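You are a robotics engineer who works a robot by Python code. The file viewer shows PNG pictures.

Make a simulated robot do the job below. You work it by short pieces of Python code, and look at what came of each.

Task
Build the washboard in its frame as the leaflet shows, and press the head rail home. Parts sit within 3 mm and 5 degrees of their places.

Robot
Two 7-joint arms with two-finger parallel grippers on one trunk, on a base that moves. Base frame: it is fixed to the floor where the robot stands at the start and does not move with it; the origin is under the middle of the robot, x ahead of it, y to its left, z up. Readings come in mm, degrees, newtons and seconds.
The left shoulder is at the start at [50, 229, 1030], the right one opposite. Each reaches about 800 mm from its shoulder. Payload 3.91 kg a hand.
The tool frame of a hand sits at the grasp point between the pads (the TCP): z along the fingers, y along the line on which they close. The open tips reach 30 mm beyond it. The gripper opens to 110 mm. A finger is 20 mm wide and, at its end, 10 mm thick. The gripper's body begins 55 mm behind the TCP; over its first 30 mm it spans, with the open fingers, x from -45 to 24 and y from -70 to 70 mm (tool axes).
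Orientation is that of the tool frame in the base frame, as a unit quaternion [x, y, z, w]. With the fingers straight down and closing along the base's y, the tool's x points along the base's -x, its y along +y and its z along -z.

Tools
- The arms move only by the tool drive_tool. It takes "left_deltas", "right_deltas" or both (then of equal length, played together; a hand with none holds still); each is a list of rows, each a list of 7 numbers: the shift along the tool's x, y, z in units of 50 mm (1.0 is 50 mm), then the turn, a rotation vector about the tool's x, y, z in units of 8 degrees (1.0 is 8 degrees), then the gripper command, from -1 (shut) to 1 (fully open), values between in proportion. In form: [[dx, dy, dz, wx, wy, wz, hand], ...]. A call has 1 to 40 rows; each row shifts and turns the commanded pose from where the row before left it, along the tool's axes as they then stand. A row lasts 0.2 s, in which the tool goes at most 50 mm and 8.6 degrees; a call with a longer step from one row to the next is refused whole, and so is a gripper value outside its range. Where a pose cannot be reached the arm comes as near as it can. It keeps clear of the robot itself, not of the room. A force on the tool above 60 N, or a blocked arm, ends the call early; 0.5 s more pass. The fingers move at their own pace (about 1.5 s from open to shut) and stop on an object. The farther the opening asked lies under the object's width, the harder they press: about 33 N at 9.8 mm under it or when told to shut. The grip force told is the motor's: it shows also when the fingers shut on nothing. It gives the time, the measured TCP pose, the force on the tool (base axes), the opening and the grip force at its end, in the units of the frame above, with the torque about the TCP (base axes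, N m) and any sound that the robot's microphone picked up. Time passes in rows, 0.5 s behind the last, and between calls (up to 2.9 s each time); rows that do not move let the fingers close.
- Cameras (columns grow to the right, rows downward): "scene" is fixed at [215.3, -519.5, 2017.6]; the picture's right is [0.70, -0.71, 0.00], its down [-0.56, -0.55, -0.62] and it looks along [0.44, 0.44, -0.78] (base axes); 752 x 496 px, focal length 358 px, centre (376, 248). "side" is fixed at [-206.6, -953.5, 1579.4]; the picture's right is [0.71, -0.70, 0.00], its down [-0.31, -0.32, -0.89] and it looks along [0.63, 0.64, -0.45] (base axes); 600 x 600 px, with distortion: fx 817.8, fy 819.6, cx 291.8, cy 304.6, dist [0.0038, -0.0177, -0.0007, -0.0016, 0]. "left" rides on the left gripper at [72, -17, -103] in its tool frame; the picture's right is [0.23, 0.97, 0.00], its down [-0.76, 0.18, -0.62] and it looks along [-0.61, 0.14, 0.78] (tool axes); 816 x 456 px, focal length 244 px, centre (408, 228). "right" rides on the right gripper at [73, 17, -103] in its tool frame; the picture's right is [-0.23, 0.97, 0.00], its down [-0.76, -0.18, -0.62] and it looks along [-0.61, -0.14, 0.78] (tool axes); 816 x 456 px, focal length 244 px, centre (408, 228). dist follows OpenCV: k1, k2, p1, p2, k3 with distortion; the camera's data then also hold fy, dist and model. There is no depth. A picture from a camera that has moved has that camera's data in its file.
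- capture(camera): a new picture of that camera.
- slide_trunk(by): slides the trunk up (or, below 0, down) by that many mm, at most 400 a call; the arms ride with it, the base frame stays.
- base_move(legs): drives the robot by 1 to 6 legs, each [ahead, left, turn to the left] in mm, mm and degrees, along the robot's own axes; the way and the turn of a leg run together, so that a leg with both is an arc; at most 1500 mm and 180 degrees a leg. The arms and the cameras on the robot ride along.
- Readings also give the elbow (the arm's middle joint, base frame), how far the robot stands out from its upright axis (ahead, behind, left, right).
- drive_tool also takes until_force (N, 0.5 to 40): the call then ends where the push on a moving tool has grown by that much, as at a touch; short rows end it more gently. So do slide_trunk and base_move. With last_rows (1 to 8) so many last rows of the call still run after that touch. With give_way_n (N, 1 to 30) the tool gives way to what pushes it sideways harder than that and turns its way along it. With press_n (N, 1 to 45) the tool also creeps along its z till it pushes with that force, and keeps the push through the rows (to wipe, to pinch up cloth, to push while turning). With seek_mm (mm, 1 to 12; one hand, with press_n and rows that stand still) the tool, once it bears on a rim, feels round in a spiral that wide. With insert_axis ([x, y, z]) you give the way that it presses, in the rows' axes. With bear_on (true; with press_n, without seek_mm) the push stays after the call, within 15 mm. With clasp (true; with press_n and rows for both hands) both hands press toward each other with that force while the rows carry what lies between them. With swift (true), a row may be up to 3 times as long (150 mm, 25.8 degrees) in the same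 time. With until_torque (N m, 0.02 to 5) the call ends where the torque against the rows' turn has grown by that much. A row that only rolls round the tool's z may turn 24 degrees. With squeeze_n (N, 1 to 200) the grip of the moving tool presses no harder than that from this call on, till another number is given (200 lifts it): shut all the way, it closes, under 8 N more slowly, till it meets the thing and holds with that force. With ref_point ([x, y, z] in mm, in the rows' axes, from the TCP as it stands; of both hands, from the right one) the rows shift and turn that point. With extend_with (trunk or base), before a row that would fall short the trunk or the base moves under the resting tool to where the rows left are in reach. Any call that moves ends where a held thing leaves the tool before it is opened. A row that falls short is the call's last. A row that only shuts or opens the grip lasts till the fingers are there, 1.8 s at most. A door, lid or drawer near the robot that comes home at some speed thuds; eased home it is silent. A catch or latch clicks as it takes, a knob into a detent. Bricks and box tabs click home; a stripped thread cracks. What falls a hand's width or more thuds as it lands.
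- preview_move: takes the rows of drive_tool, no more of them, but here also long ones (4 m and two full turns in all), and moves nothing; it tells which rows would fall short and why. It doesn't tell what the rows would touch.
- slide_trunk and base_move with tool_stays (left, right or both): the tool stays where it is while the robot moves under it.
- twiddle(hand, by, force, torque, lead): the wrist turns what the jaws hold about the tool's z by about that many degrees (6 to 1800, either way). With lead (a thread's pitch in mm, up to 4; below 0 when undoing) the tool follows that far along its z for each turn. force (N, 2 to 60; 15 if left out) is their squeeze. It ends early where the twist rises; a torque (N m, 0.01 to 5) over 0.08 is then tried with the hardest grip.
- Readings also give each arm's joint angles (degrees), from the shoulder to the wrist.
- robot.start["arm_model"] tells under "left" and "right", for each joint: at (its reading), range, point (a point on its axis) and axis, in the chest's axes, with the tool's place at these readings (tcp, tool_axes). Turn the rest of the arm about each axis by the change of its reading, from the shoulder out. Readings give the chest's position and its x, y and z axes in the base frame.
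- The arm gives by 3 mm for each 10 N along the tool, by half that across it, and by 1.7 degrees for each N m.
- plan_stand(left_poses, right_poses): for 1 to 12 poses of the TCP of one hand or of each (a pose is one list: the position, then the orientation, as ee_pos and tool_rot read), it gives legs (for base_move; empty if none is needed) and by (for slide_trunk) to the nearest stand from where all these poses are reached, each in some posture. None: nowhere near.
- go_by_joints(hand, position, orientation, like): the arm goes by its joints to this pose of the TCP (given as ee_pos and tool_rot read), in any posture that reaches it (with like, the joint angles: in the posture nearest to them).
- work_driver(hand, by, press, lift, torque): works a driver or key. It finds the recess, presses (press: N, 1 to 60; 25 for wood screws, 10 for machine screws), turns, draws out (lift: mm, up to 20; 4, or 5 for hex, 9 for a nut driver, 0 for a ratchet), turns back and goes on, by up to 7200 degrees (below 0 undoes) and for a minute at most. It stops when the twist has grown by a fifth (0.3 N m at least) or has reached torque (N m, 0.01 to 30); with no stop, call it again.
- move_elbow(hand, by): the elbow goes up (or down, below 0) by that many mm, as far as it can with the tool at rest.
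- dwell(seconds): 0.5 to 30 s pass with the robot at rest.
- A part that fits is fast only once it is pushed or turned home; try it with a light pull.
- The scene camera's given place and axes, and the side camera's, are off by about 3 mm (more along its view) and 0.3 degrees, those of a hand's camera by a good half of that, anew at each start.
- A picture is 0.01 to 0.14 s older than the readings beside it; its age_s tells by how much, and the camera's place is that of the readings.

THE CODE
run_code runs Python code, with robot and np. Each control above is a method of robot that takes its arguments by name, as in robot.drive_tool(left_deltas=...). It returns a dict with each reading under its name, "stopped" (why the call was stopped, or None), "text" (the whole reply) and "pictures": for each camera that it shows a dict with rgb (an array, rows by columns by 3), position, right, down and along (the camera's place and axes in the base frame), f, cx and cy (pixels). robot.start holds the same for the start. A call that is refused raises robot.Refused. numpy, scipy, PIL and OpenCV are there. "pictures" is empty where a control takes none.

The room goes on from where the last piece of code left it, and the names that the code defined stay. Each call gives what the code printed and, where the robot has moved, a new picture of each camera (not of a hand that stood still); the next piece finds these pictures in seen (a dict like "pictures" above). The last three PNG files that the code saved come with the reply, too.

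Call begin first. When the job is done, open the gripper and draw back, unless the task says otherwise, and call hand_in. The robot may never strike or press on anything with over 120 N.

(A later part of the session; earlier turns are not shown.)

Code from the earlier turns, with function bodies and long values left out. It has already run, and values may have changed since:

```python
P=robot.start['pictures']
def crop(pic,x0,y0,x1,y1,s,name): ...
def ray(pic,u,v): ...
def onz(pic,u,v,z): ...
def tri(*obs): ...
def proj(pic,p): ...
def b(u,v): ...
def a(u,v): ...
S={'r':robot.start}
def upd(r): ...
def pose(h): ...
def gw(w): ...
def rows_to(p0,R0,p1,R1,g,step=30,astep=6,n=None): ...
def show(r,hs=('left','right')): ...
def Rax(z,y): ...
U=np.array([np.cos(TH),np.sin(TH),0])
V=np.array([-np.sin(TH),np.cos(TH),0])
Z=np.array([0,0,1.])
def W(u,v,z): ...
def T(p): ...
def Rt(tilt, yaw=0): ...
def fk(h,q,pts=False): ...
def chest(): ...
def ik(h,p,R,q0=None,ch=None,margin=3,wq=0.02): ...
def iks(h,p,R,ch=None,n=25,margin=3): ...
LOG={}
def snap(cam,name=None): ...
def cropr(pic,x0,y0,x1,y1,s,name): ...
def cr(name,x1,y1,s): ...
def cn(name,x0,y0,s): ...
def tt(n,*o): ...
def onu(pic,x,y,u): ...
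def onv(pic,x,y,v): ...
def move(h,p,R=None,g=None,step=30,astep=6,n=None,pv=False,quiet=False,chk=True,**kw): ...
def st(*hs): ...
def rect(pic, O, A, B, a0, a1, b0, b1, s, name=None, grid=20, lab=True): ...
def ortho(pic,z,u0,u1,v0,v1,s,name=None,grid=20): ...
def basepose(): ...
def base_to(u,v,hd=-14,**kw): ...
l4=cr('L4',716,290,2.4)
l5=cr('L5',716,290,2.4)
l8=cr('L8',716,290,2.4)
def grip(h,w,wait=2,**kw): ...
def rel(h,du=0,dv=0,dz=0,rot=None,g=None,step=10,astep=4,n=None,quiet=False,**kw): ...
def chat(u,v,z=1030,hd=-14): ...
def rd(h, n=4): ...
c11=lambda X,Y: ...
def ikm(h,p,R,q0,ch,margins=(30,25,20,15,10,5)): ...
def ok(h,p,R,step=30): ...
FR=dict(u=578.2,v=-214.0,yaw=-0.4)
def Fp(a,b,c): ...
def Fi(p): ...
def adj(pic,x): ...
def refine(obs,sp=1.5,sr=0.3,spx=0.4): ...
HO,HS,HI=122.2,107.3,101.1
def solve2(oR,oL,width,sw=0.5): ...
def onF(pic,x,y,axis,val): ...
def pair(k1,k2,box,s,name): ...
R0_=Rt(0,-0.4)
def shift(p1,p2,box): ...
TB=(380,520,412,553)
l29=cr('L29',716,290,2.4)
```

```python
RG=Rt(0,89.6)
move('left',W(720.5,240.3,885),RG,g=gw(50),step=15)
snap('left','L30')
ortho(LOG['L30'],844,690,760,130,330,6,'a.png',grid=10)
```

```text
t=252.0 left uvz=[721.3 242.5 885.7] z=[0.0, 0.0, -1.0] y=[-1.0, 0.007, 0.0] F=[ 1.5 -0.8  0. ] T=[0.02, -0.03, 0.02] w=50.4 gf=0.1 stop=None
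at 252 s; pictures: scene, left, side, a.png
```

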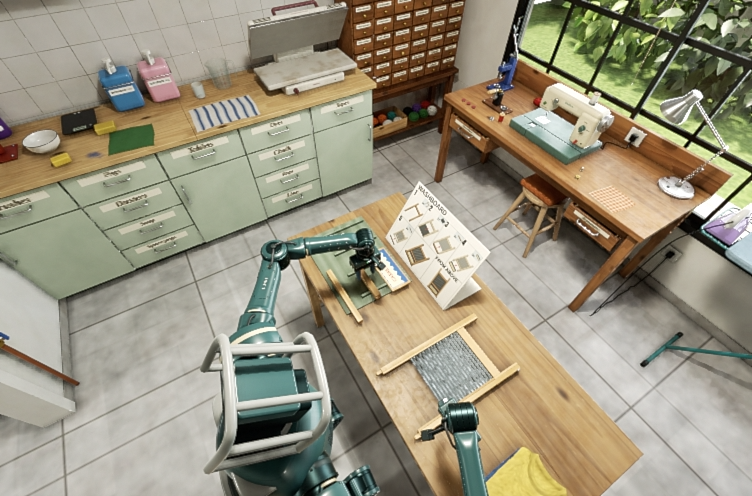

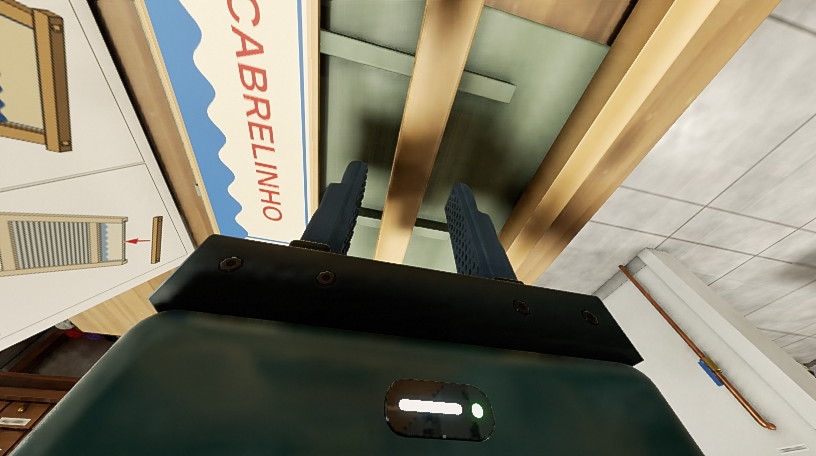

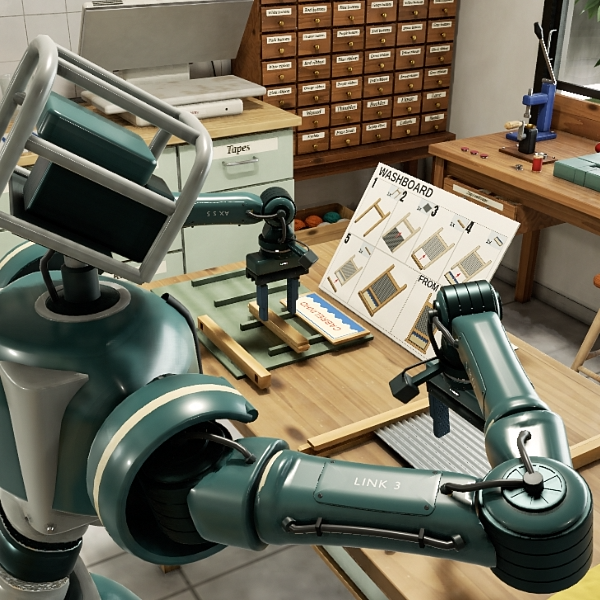

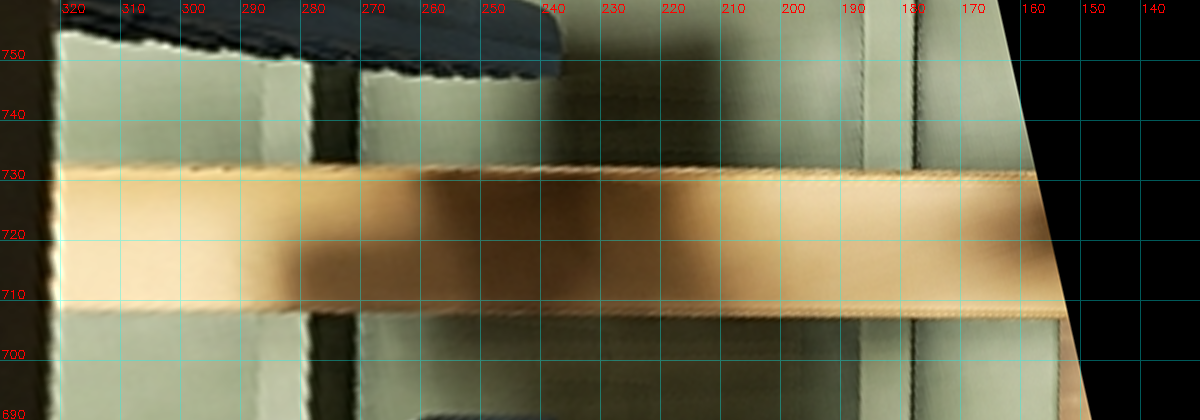

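```python
move('left',W(720.3,240.5,854),RG,step=8,until_force=5)
grip('left',0)
pg_mid=pose('left')
rel('left',dz=50,step=10)
snap('left','L31')
```

```text
t=254.3 left uvz=[719.9 238.2 854.6] z=[-0.0, 0.003, -1.0] y=[-1.0, 0.007, 0.0] F=[0.5 0.1 0.7] T=[0.01, -0.05, 0.03] w=50.4 gf=0.1 stop=None
t=255.5 left uvz=[719.7 238.3 854.4] z=[-0.0, 0.003, -1.0] y=[-1.0, 0.007, 0.0] F=[0.5 0.1 0.3] T=[0.01, -0.04, 0.0] w=23.6 gf=32.6 stop=None
t=257.0 left uvz=[721.4 241.  904.3] z=[0.0, 0.0, -1.0] y=[-1.0, 0.007, 0.0] F=[ 0.   0.6 -1.4] T=[-0.02, -0.0, 0.0] w=23.6 gf=32.4 stop=None
at 257 s; pictures: scene, left, side
```

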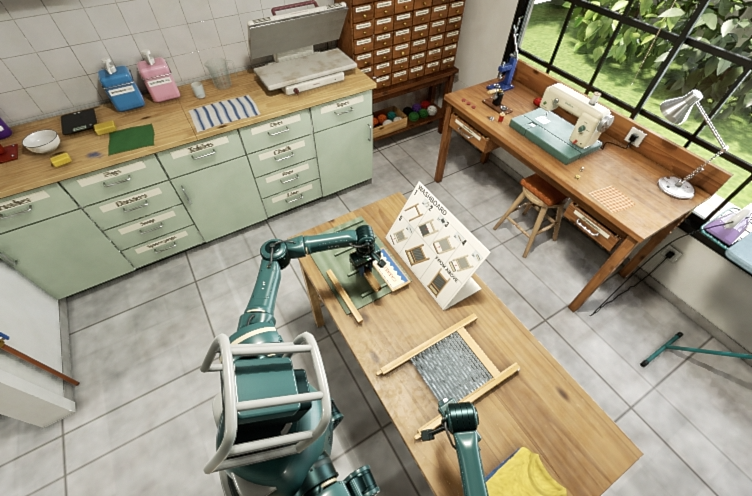

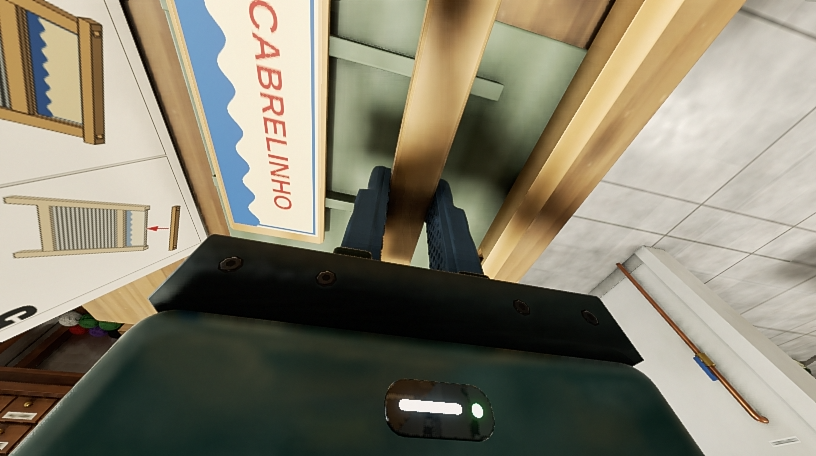

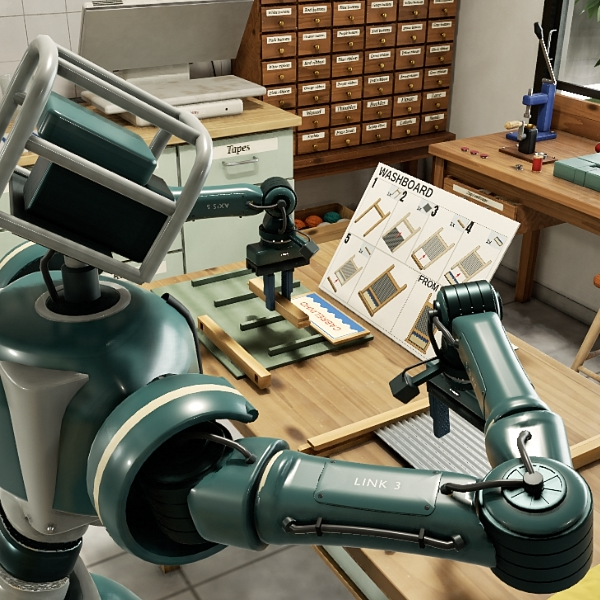

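```python
for c in[(590,-385,900,35,50),(590,-385,900,35,35),(590,-390,900,30,25)]:
    o=ok('right',W(*c[:3]),Rt(*c[3:]));print(c,o)
    if o:
        move('right',W(*c[:3]),Rt(*c[3:]));break
print(S['r']['right_joint angles'])
move('left',W(600,-100,905),RG)
move('left',W(545,-214.7,890),RG,step=20)
print(S['r']['left_joint angles'])
snap('right','R26');snap('left','L32')
cropr(LOG['R26'],300,0,716,260,3.4,'a.png')
```

```text
(590, -385, 900, 35, 50) True
t=260.3 right uvz=[ 590.9 -385.2  899. ] z=[0.37, 0.44, -0.818] y=[-0.769, 0.64, -0.004] F=[-0.3 -0.5  0.1] T=[0.01, -0.04, 0.03] w=110.2 gf=0.1 stop=None
[126.1, 79.0, -134.7, 136.1, -96.3, 44.2, -173.0]
t=263.3 left uvz=[ 598.1 -101.6  905.4] z=[-0.004, -0.002, -1.0] y=[-1.0, 0.007, 0.004] F=[ 0.1 -0.2  0.5] T=[-0.01, 0.02, 0.0] w=23.6 gf=33.0 stop=None
t=265.1 left uvz=[ 543.8 -214.2  891.3] z=[0.003, -0.005, -1.0] y=[-1.0, 0.009, -0.004] F=[-0.5  1.2 -0.8] T=[-0.01, 0.01, -0.01] w=23.6 gf=33.0 stop=None
[92.1, 8.0, -92.3, 107.8, -88.8, 87.2, 8.9]
at 265 s; pictures: scene, right, left, side, a.png
```

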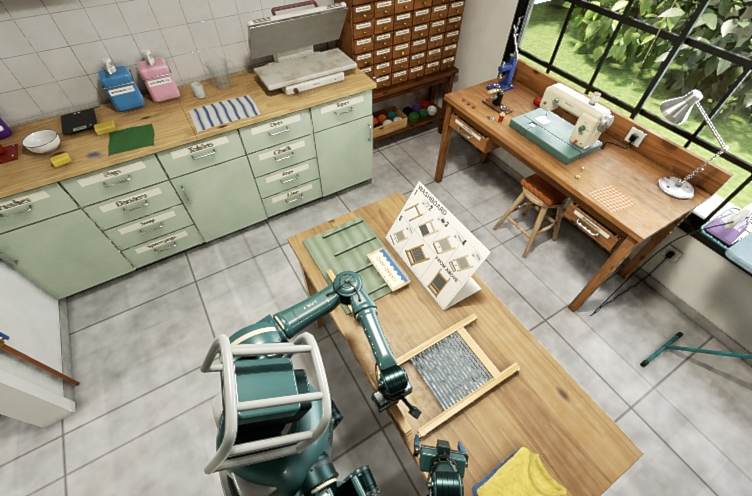

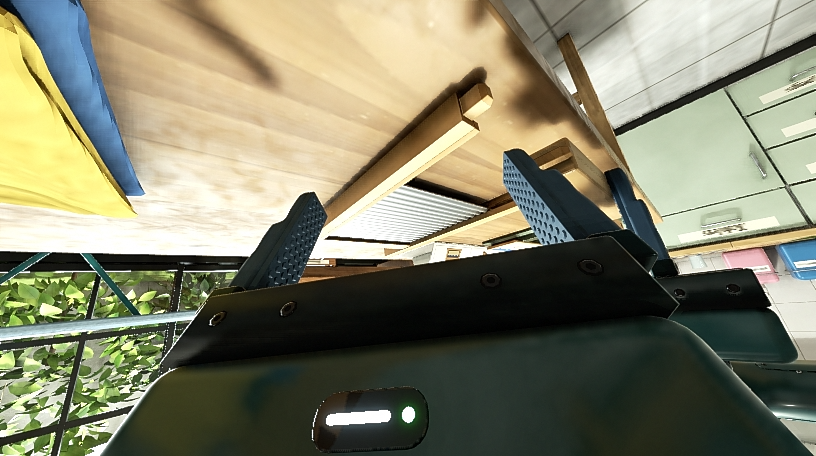

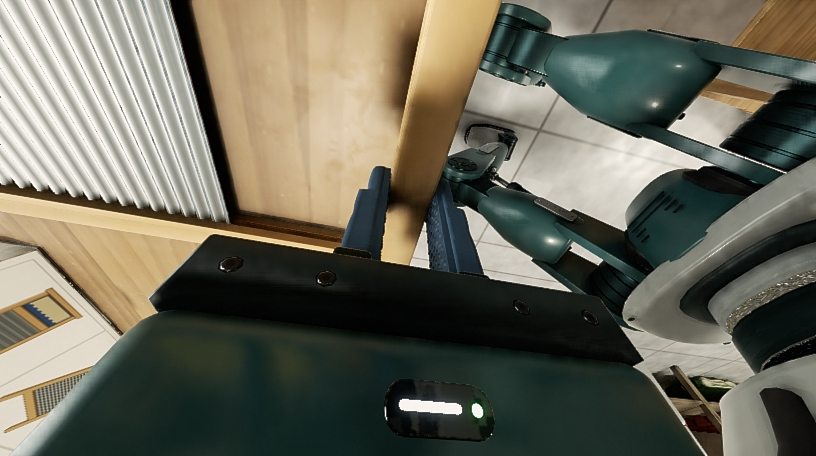

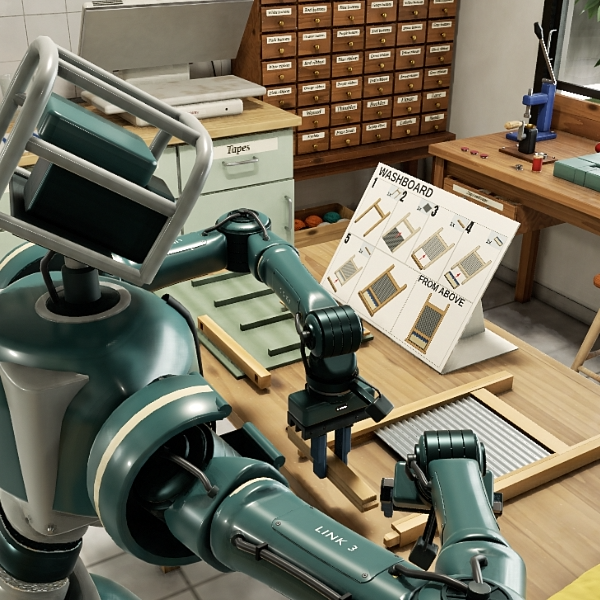

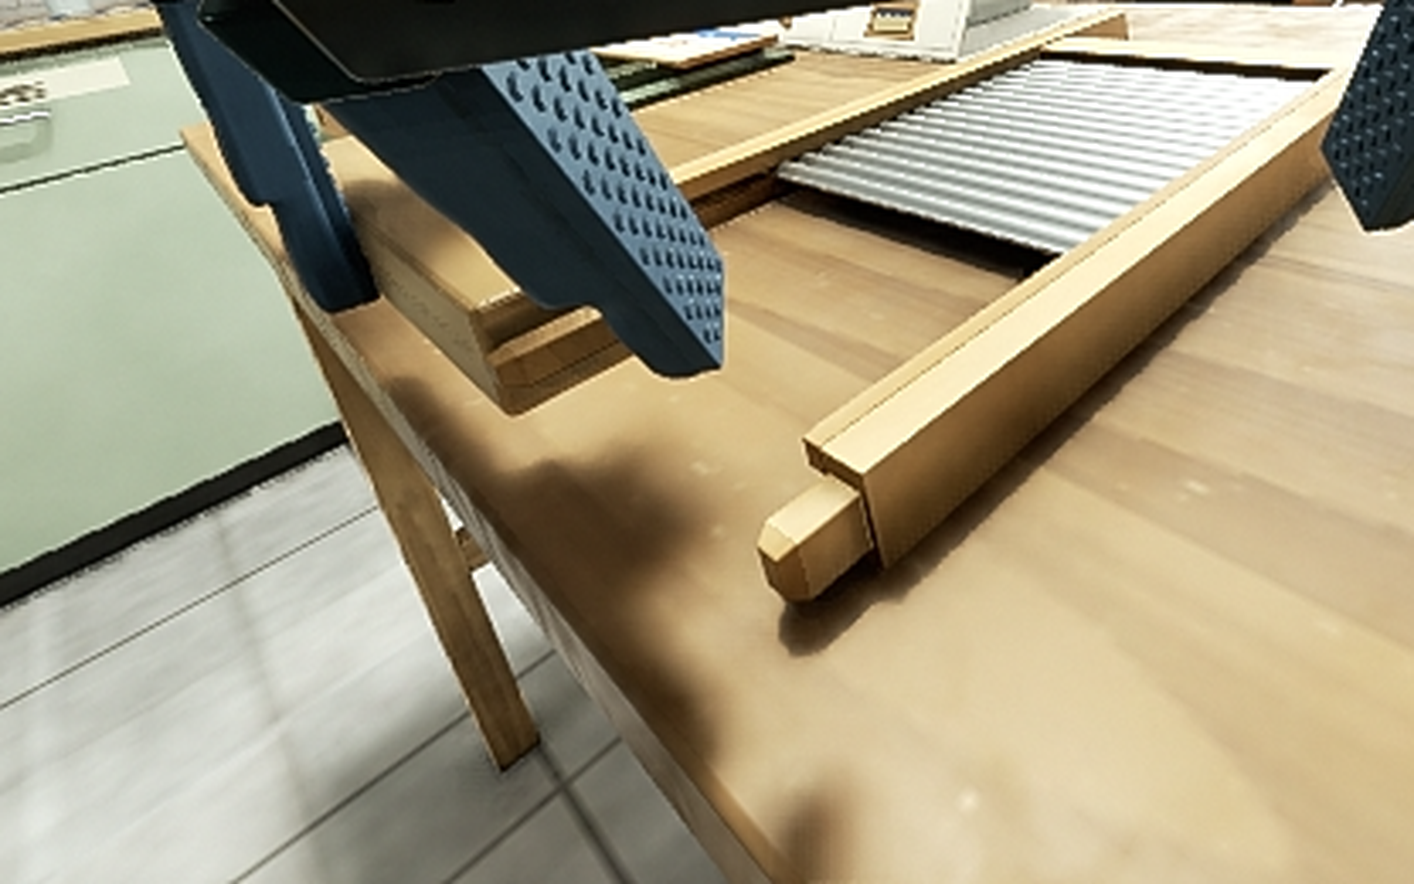

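```python
move('left',W(545,-214.7,840),RG,step=8)
rel('left',dz=-12,step=1,until_force=2.5)
rd('left',2)
snap('right','R27')
cropr(LOG['R27'],420,40,620,220,6,'a.png')
```

```text
t=267.0 left uvz=[ 546.1 -214.3  839.8] z=[-0.0, 0.003, -1.0] y=[-1.0, 0.009, 0.0] F=[ 0.3  0.1 -0.7] T=[0.04, -0.04, 0.02] w=23.6 gf=33.1 stop=None
t=269.5 left uvz=[ 546.3 -213.8  830.8] z=[-0.0, 0.003, -1.0] y=[-1.0, 0.009, 0.0] F=[-0.  -0.2  0.2] T=[-0.03, -0.03, 0.01] w=23.6 gf=33.1 stop=stopped in row 10 (left hand): the force on the tool changed by as much as was asked; the commanded pose now lies on the row's line, as far along as the tool got
left mean [ 546.3 -213.8  830.8] sd [0. 0. 0.] z [-0.0, 0.003, -1.0] y [-1.0, 0.009, 0.0] F [ 0.  -0.1 -0.2] T [-0.01, -0.023, -0.025]
at 271 s; pictures: scene, left, side, a.png
```

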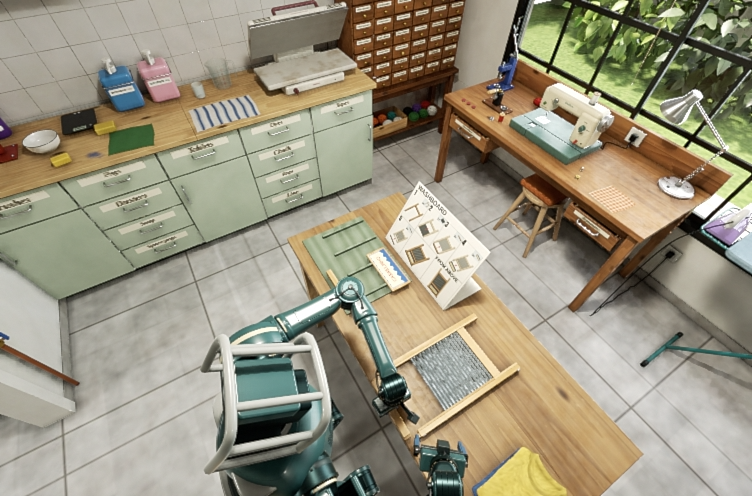

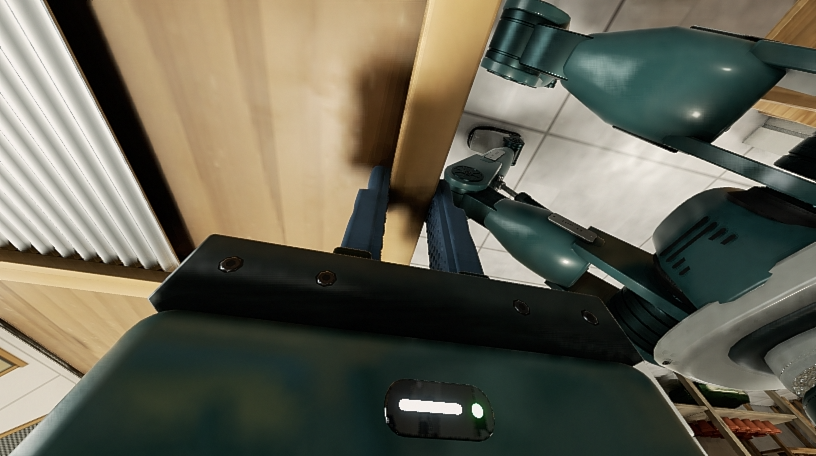

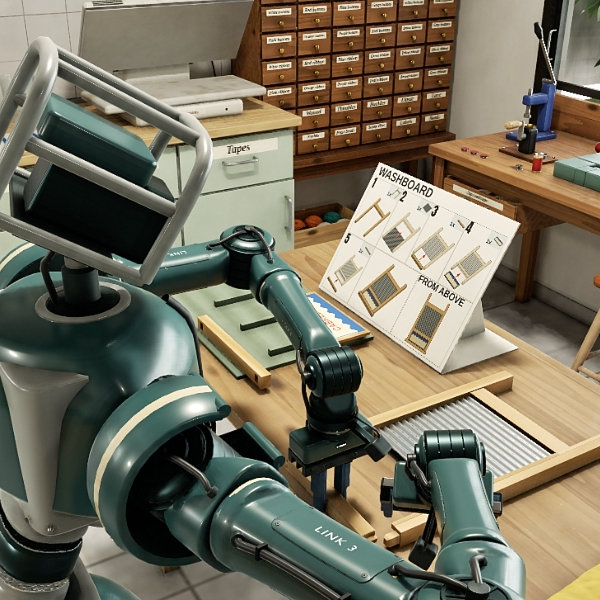

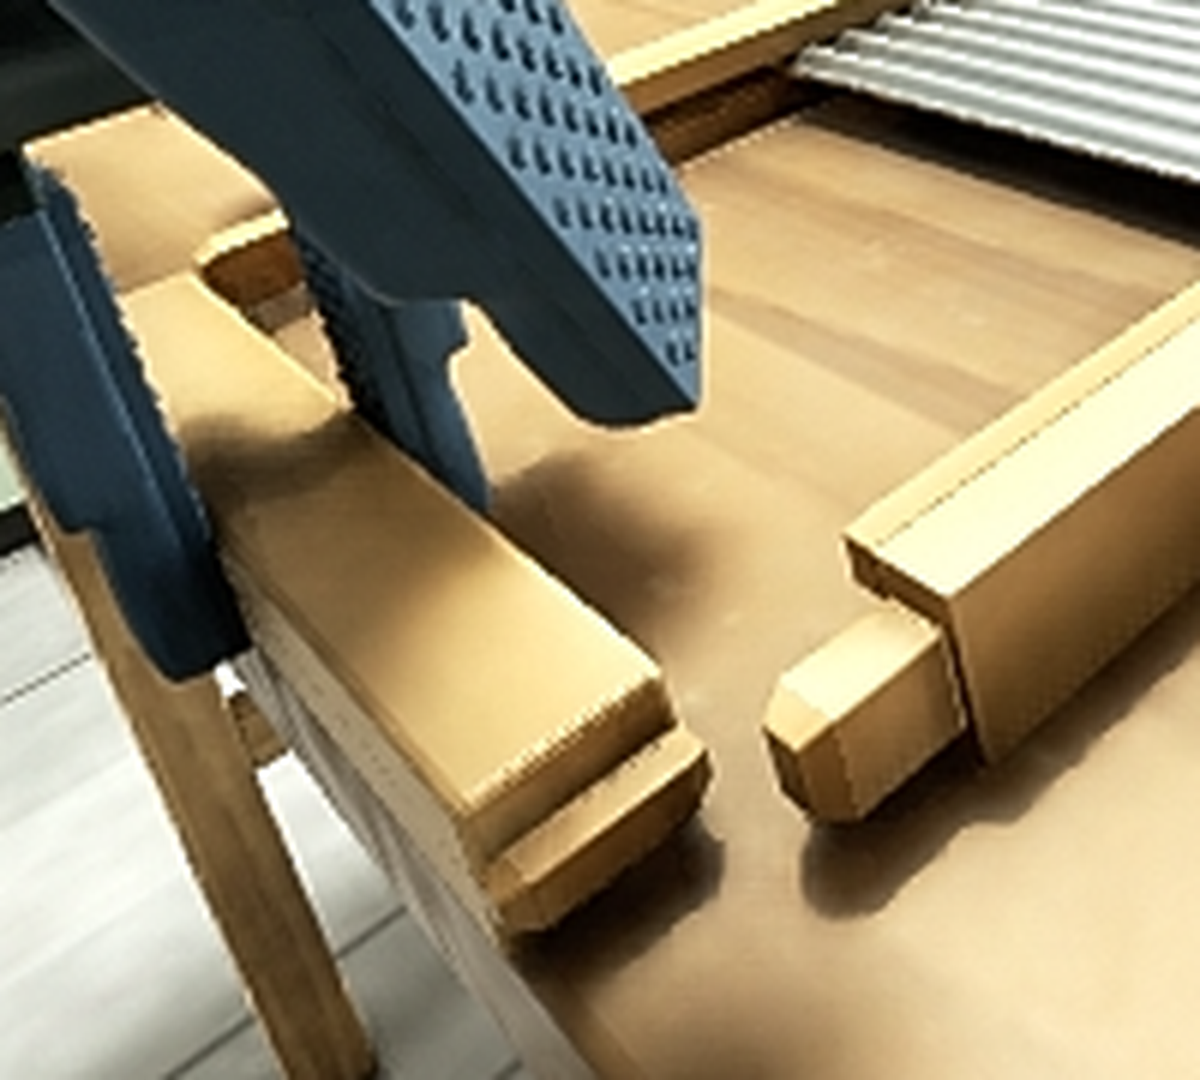

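```python
C=cr('R27',620,220,6)
LOG['R27c']=refine([(C(845,537),Fp(0,-HI,26)),(C(872,551),Fp(0,-HS,26)),(C(948,598),Fp(0,-HO,26)),(C(985,765),Fp(0,-HO,0))],sp=2.5)
C=cr('R27c',620,220,6)
print('body far',onF(*C(660,680),2,21.5),'near',onF(*C(468,817),2,21.5),'near bottom',onF(*C(505,945),2,0))
print('left far',onF(*C(192,273),2,22))
print('tongue',onF(*C(700,755),2,14.2),onF(*C(522,885),2,14.2),onF(*C(545,922),2,7.8))
print('L tenon tip',onF(*C(200,262),0,-19.3), 'tenon R',onF(*C(762,730),0,-19.3),onF(*C(795,755),0,-19.3))
print(Fi(pose('left')[0]))
```

```text
corr [-2.25, -2.99, 1.78, -0.07, 0.04, -0.02] res px [0.2, 0.5, -0.1, -0.1, 0.2, 0.2, -0.4, -0.6]
body far [-24.7 -97.9  21.5] near [-46.9 -98.1  21.5] near bottom [-47.  -93.4   0. ]
left far [-22.8  98.9  22. ]
tongue [ -25.1 -104.3   14.2] [ -45.5 -103.6   14.2] [ -44.6 -103.2    7.8]
L tenon tip [-19.3 109.2  20. ] tenon R [ -19.3 -108.7   15.3] [ -19.3 -115.8   15.6]
[-31.9   0.   30.8]
at 271 s; pictures: none, as the robot has not moved
```

```python
rel('left',dz=2.2,n=1)
rel('left',du=21,dv=-0.2,step=2,until_force=2.5)
snap('right','R28')
cropr(LOG['R28'],420,40,620,220,6,'a.png')
print(shift(P['side'],snap('side'),(490,365,520,398)))
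```

```text
t=271.0 left uvz=[ 545.3 -214.6  833. ] z=[-0.0, 0.003, -1.0] y=[-1.0, 0.009, 0.0] F=[-1.  -0.1 -1.2] T=[-0.03, 0.01, 0.04] w=23.6 gf=32.4 stop=None
t=273.5 left uvz=[ 566.  -214.6  833.5] z=[-0.0, 0.003, -1.0] y=[-1.0, 0.009, 0.0] F=[-0.  -0.7 -0.5] T=[-0.01, -0.0, 0.04] w=23.6 gf=33.8 stop=None
(0.875, -0.25, 0.99)
at 274 s; pictures: scene, left, side, a.png
```

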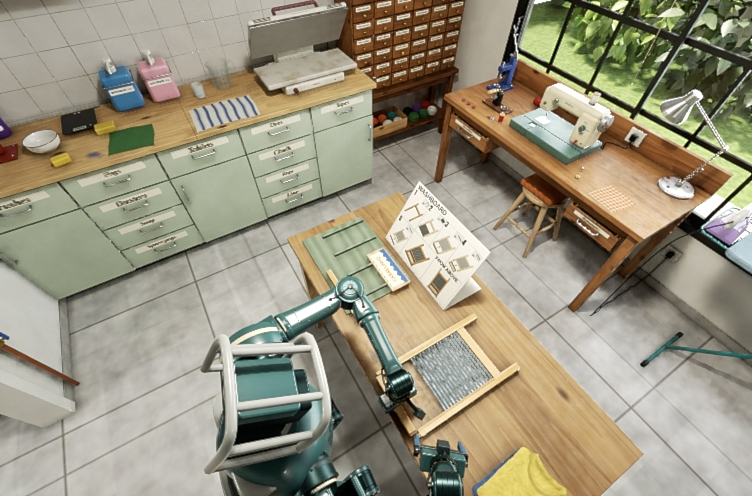

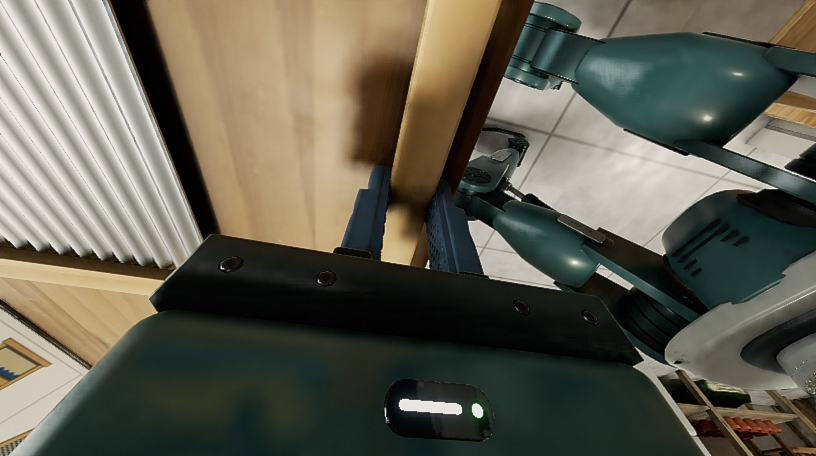

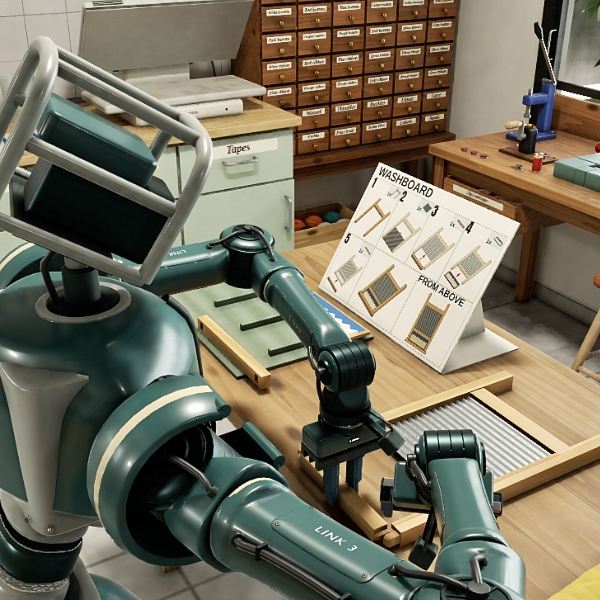

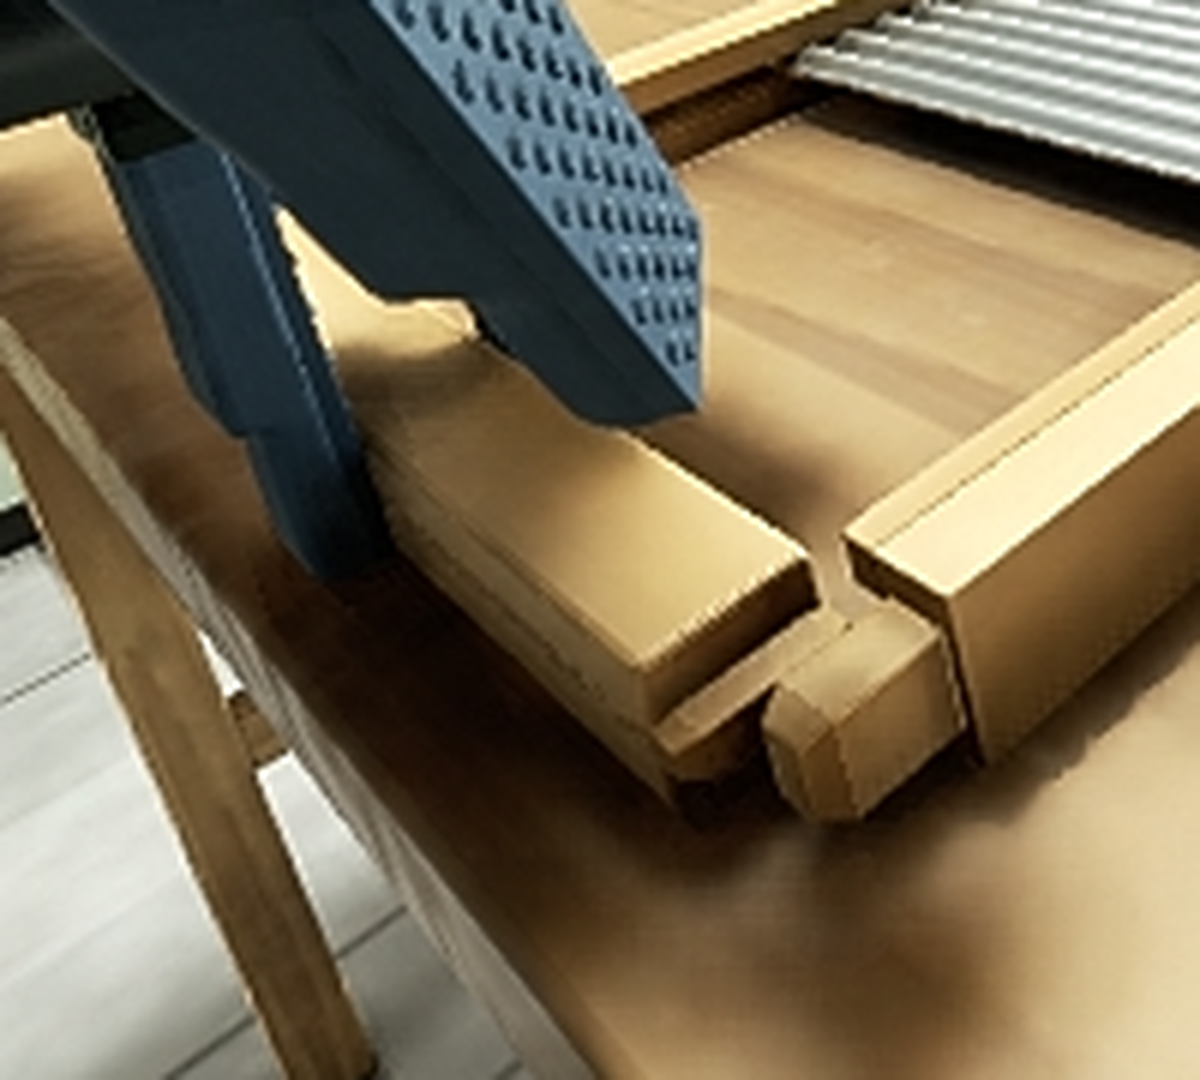

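```python
def feed(h,steps,cam,box,lim=0.8,uf=3):
    ref=snap(cam);t=np.radians(FR['yaw'])
    for d in steps:
        r=rel(h,du=d*np.cos(t),dv=d*np.sin(t),step=max(1,d/6),until_force=uf,quiet=True)
        pic=snap(cam);s_=shift(ref,pic,box)
        print(T(pose(h)[0]),'F',T(r[h+'_force']),'T',np.round(T(r[h+'_wrist_torque']),2).tolist(),s_,r['stopped'] and 'STOP')
        if np.hypot(*s_[:2])>lim or r['stopped']:return False
    return True
BOX=(452,95,472,122)
feed('left',[4,4,4,6,8,10],'right',BOX)
snap('right','R29')
cropr(LOG['R29'],380,40,620,240,5,'a.png')
```

```text
[ 570.3 -215.3  833.2] F [ 0.1 -1.4 -0.8] T [0.02, 0.0, 0.04] (0.0, -0.125, 0.98) None
[ 573.5 -214.5  833. ] F [ 0.7 -1.6 -0.5] T [0.03, 0.03, 0.0] (0.75, 0.125, 0.89) None
[ 576.4 -214.3  832.6] F [-0.7  0.7  0. ] T [0.01, -0.03, 0.01] (0.625, -0.25, 0.76) None
[ 583.8 -215.1  832.8] F [ 0.1  0.2 -1.8] T [0.02, 0.0, 0.01] (-0.125, -4.0, 0.67) None
at 279 s; pictures: scene, left, side, a.png
```

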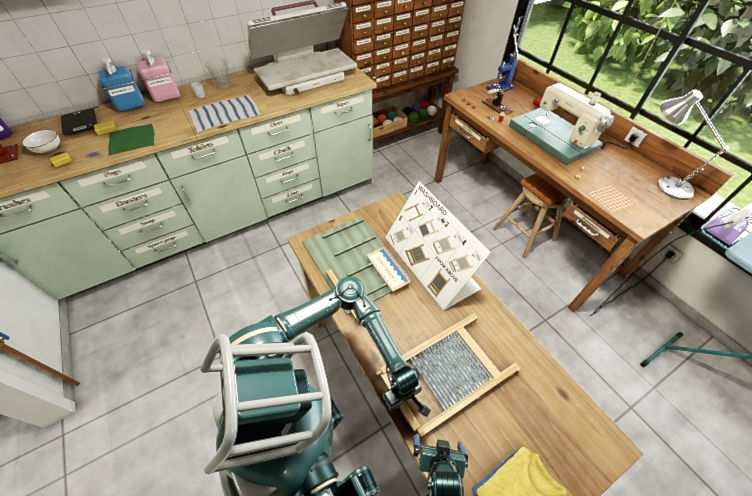

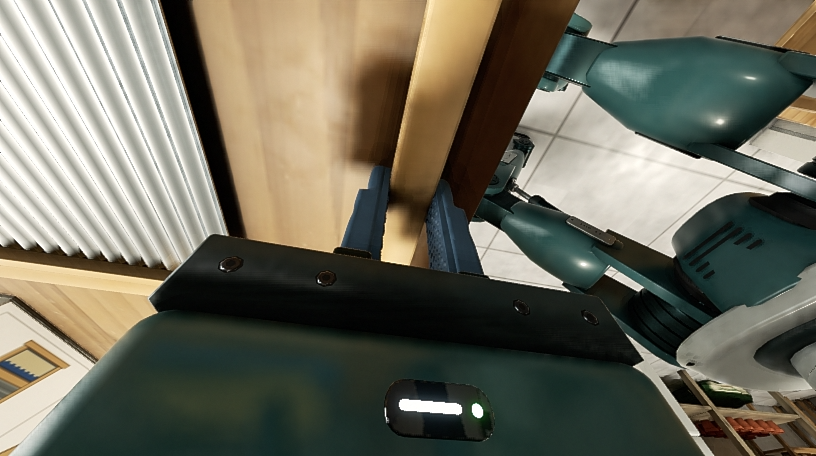

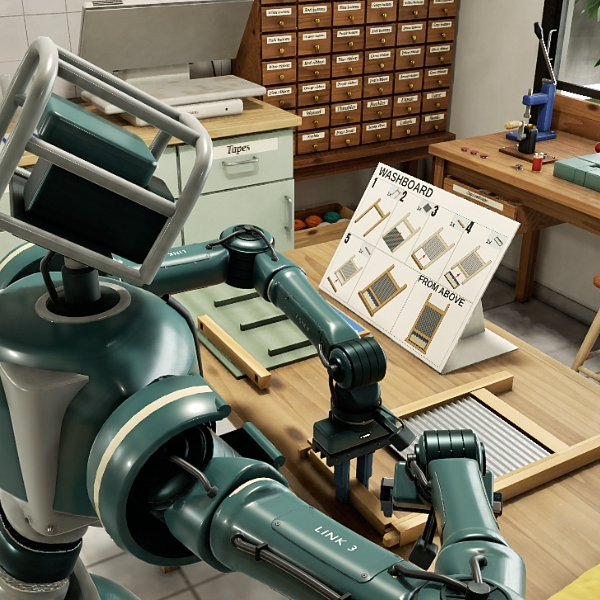

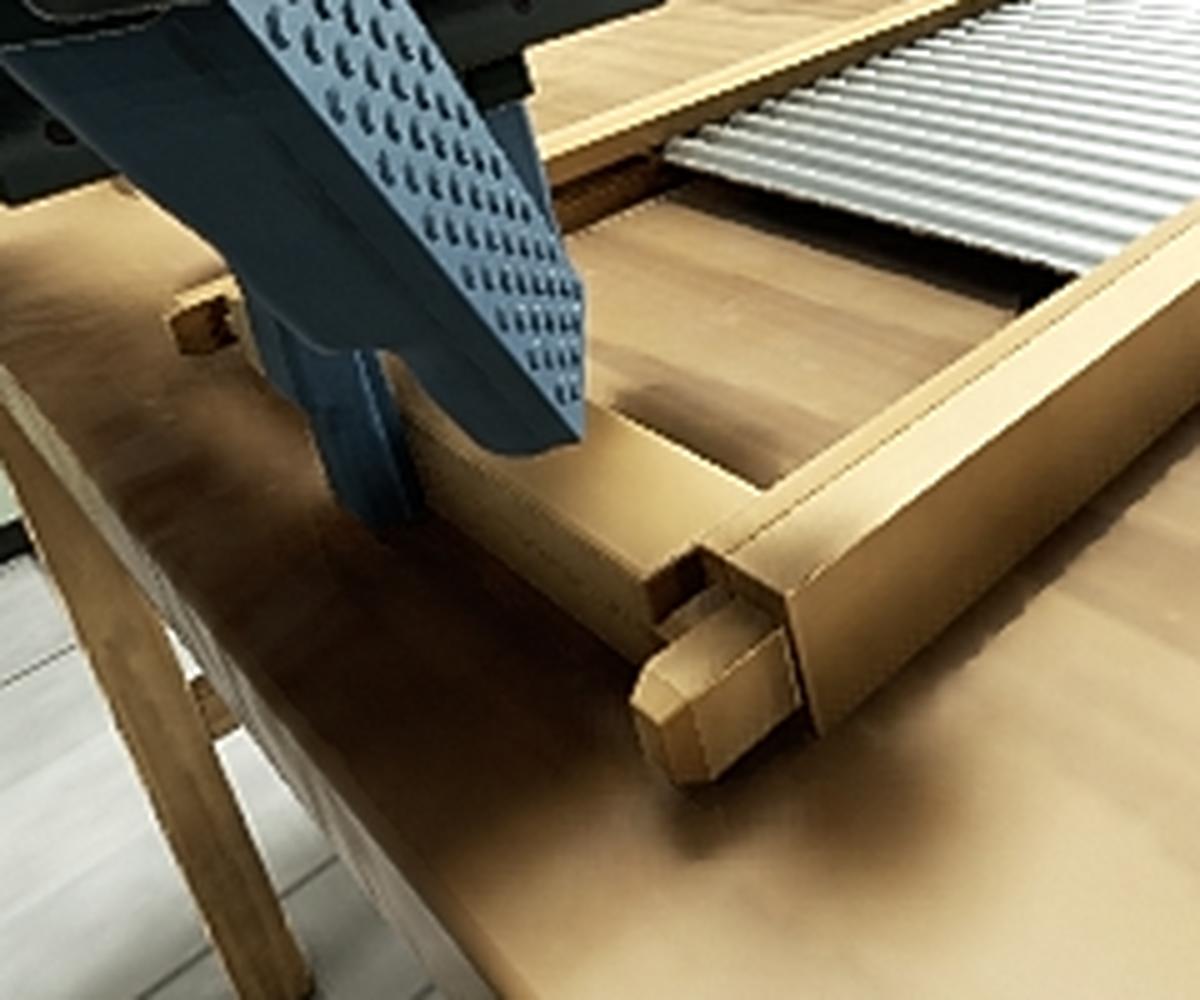

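```python
SB=(490,365,520,398)
feed('left',[15,20,20,18],'side',SB,lim=0.6)
snap('right','R30');snap('left','L33')
cropr(LOG['R30'],330,40,620,260,4.5,'a.png')
```

```text
[ 599.8 -214.7  831.9] F [-0.2 -0.9 -1.2] T [0.0, 0.0, 0.02] (0.0, 0.0, 1.0) None
[ 618.8 -215.8  833.6] F [ 0.2 -0.6 -0.9] T [-0.03, -0.02, -0.05] (0.0, 0.0, 1.0) None
[ 638.6 -215.6  832.2] F [ 0.2  0.4 -0.9] T [-0.01, -0.0, 0.02] (0.0, 0.0, 1.0) None
[ 655.7 -215.   834.1] F [ 0.4 -0.5 -1.7] T [-0.01, -0.04, 0.0] (0.0, 0.0, 1.0) None
at 286 s; pictures: scene, left, side, a.png
```

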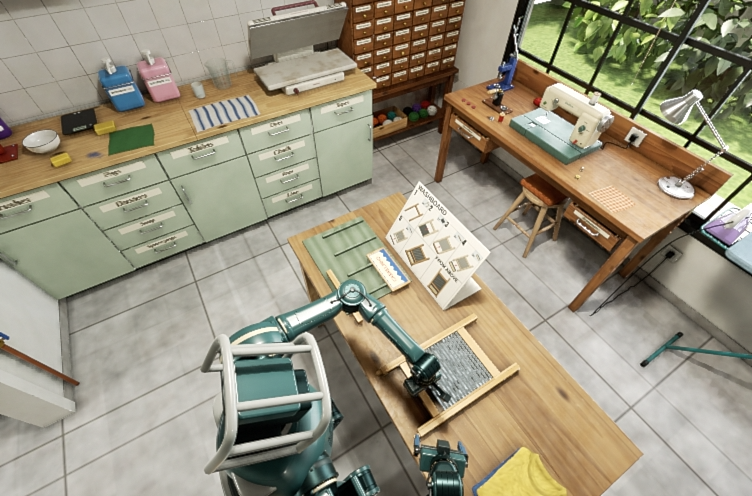

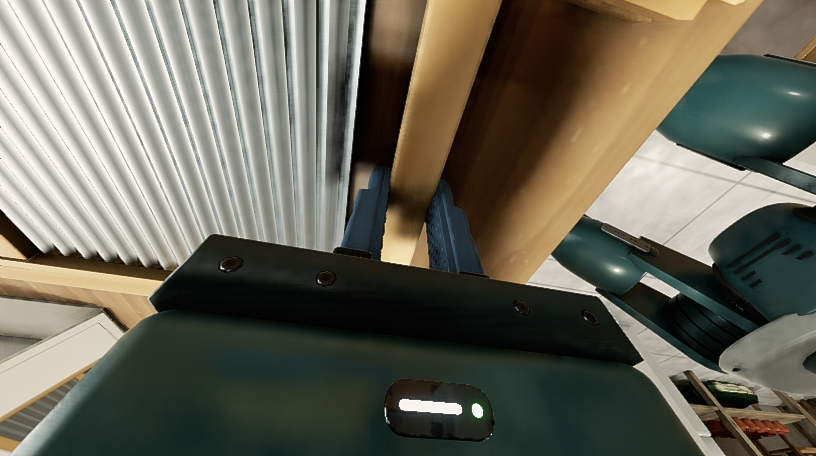

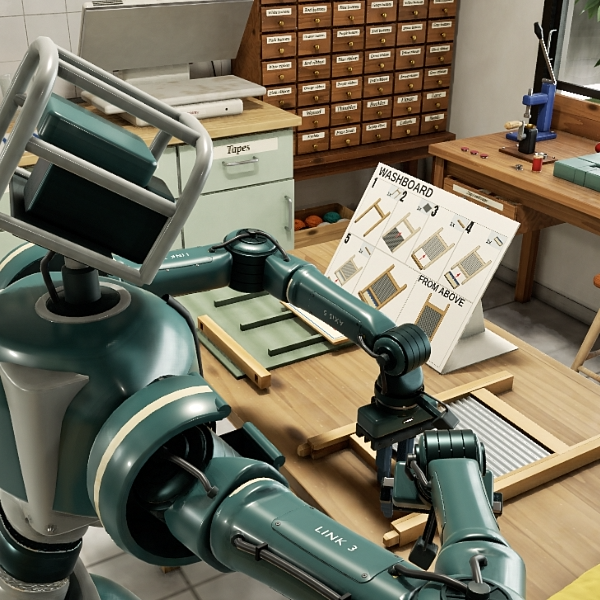

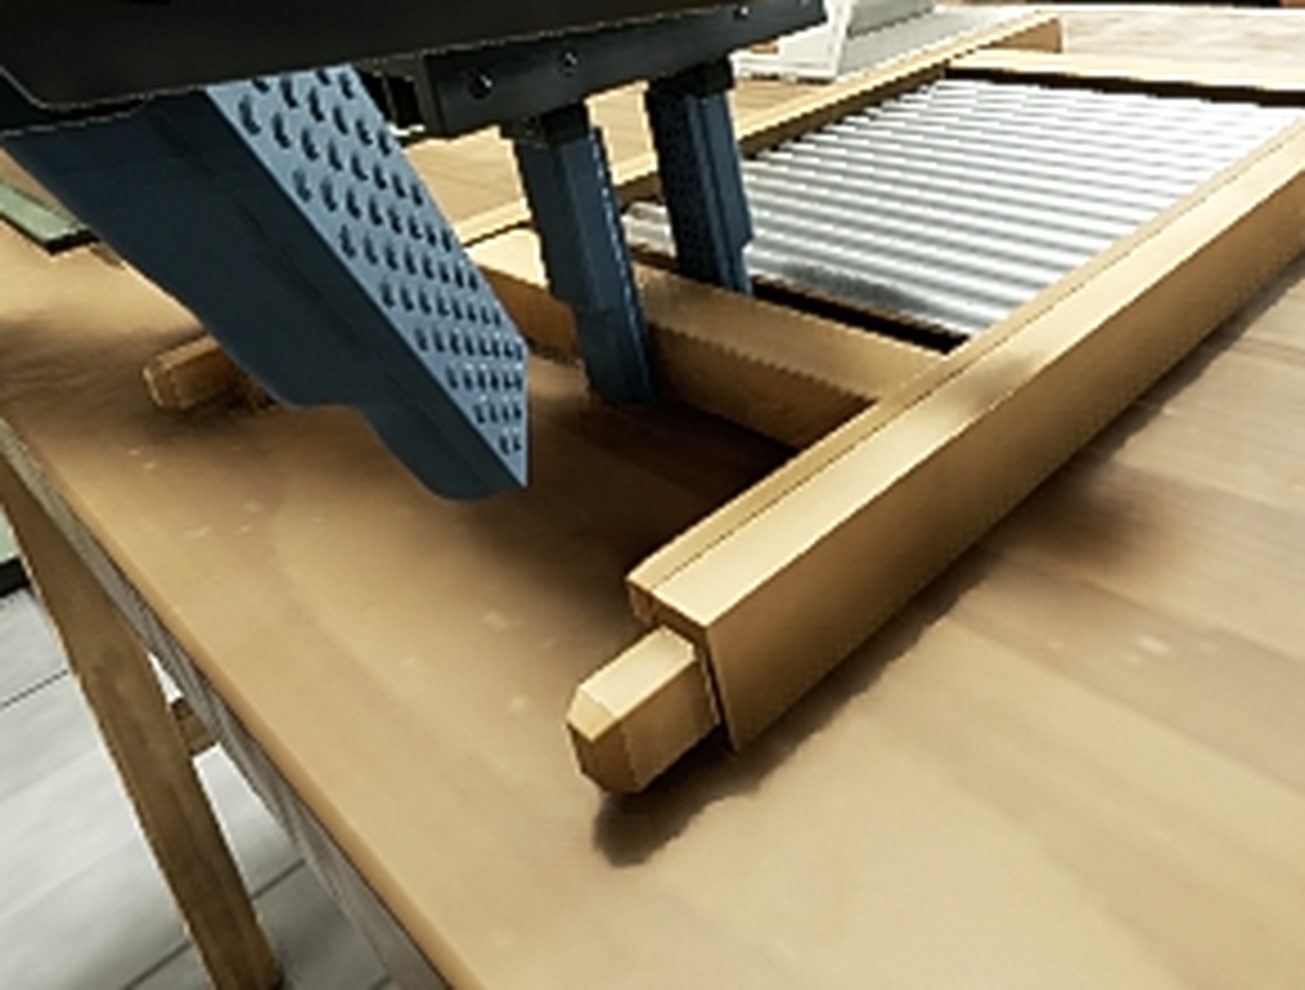

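```python
grip('left',34)
rel('left',dz=70,step=12)
move('left',W(680,150,950),RG,g=1)
move('right',W(600,-300,910),Rt(10,10))
move('right',W(620,-214.5,890),R0_)
snap('right','R31')
ortho(LOG['R31'],823,540,730,-350,-80,5,'a.png',grid=10)
```

```text
t=286.5 left uvz=[ 655.7 -215.   834.2] z=[-0.0, 0.003, -1.0] y=[-1.0, 0.009, 0.0] F=[-0.2  0.4  0.3] T=[0.02, -0.0, -0.02] w=34.4 gf=0.0 stop=None
t=288.3 left uvz=[ 656.2 -215.8  904.2] z=[-0.0, 0.003, -1.0] y=[-1.0, 0.009, 0.0] F=[-0.2  0.4  0.2] T=[-0.01, -0.01, -0.03] w=34.4 gf=0.1 stop=None
t=291.4 left uvz=[680.6 150.3 950.3] z=[-0.003, 0.002, -1.0] y=[-1.0, 0.009, 0.003] F=[ 0.5  0.1 -0.6] T=[0.0, -0.01, 0.02] w=110.3 gf=0.0 stop=None
t=293.3 right uvz=[ 599.7 -298.7  910.8] z=[0.172, 0.026, -0.985] y=[-0.175, 0.985, -0.004] F=[-1.3  0.2 -1. ] T=[-0.03, -0.01, -0.02] w=110.2 gf=0.1 stop=None
t=294.4 right uvz=[ 620.3 -215.1  889.3] z=[-0.006, 0.003, -1.0] y=[0.01, 1.0, 0.003] F=[-0.7  0.1  0.2] T=[-0.02, -0.0, -0.03] w=110.2 gf=0.1 stop=None
at 294 s; pictures: scene, right, left, side, a.png
```

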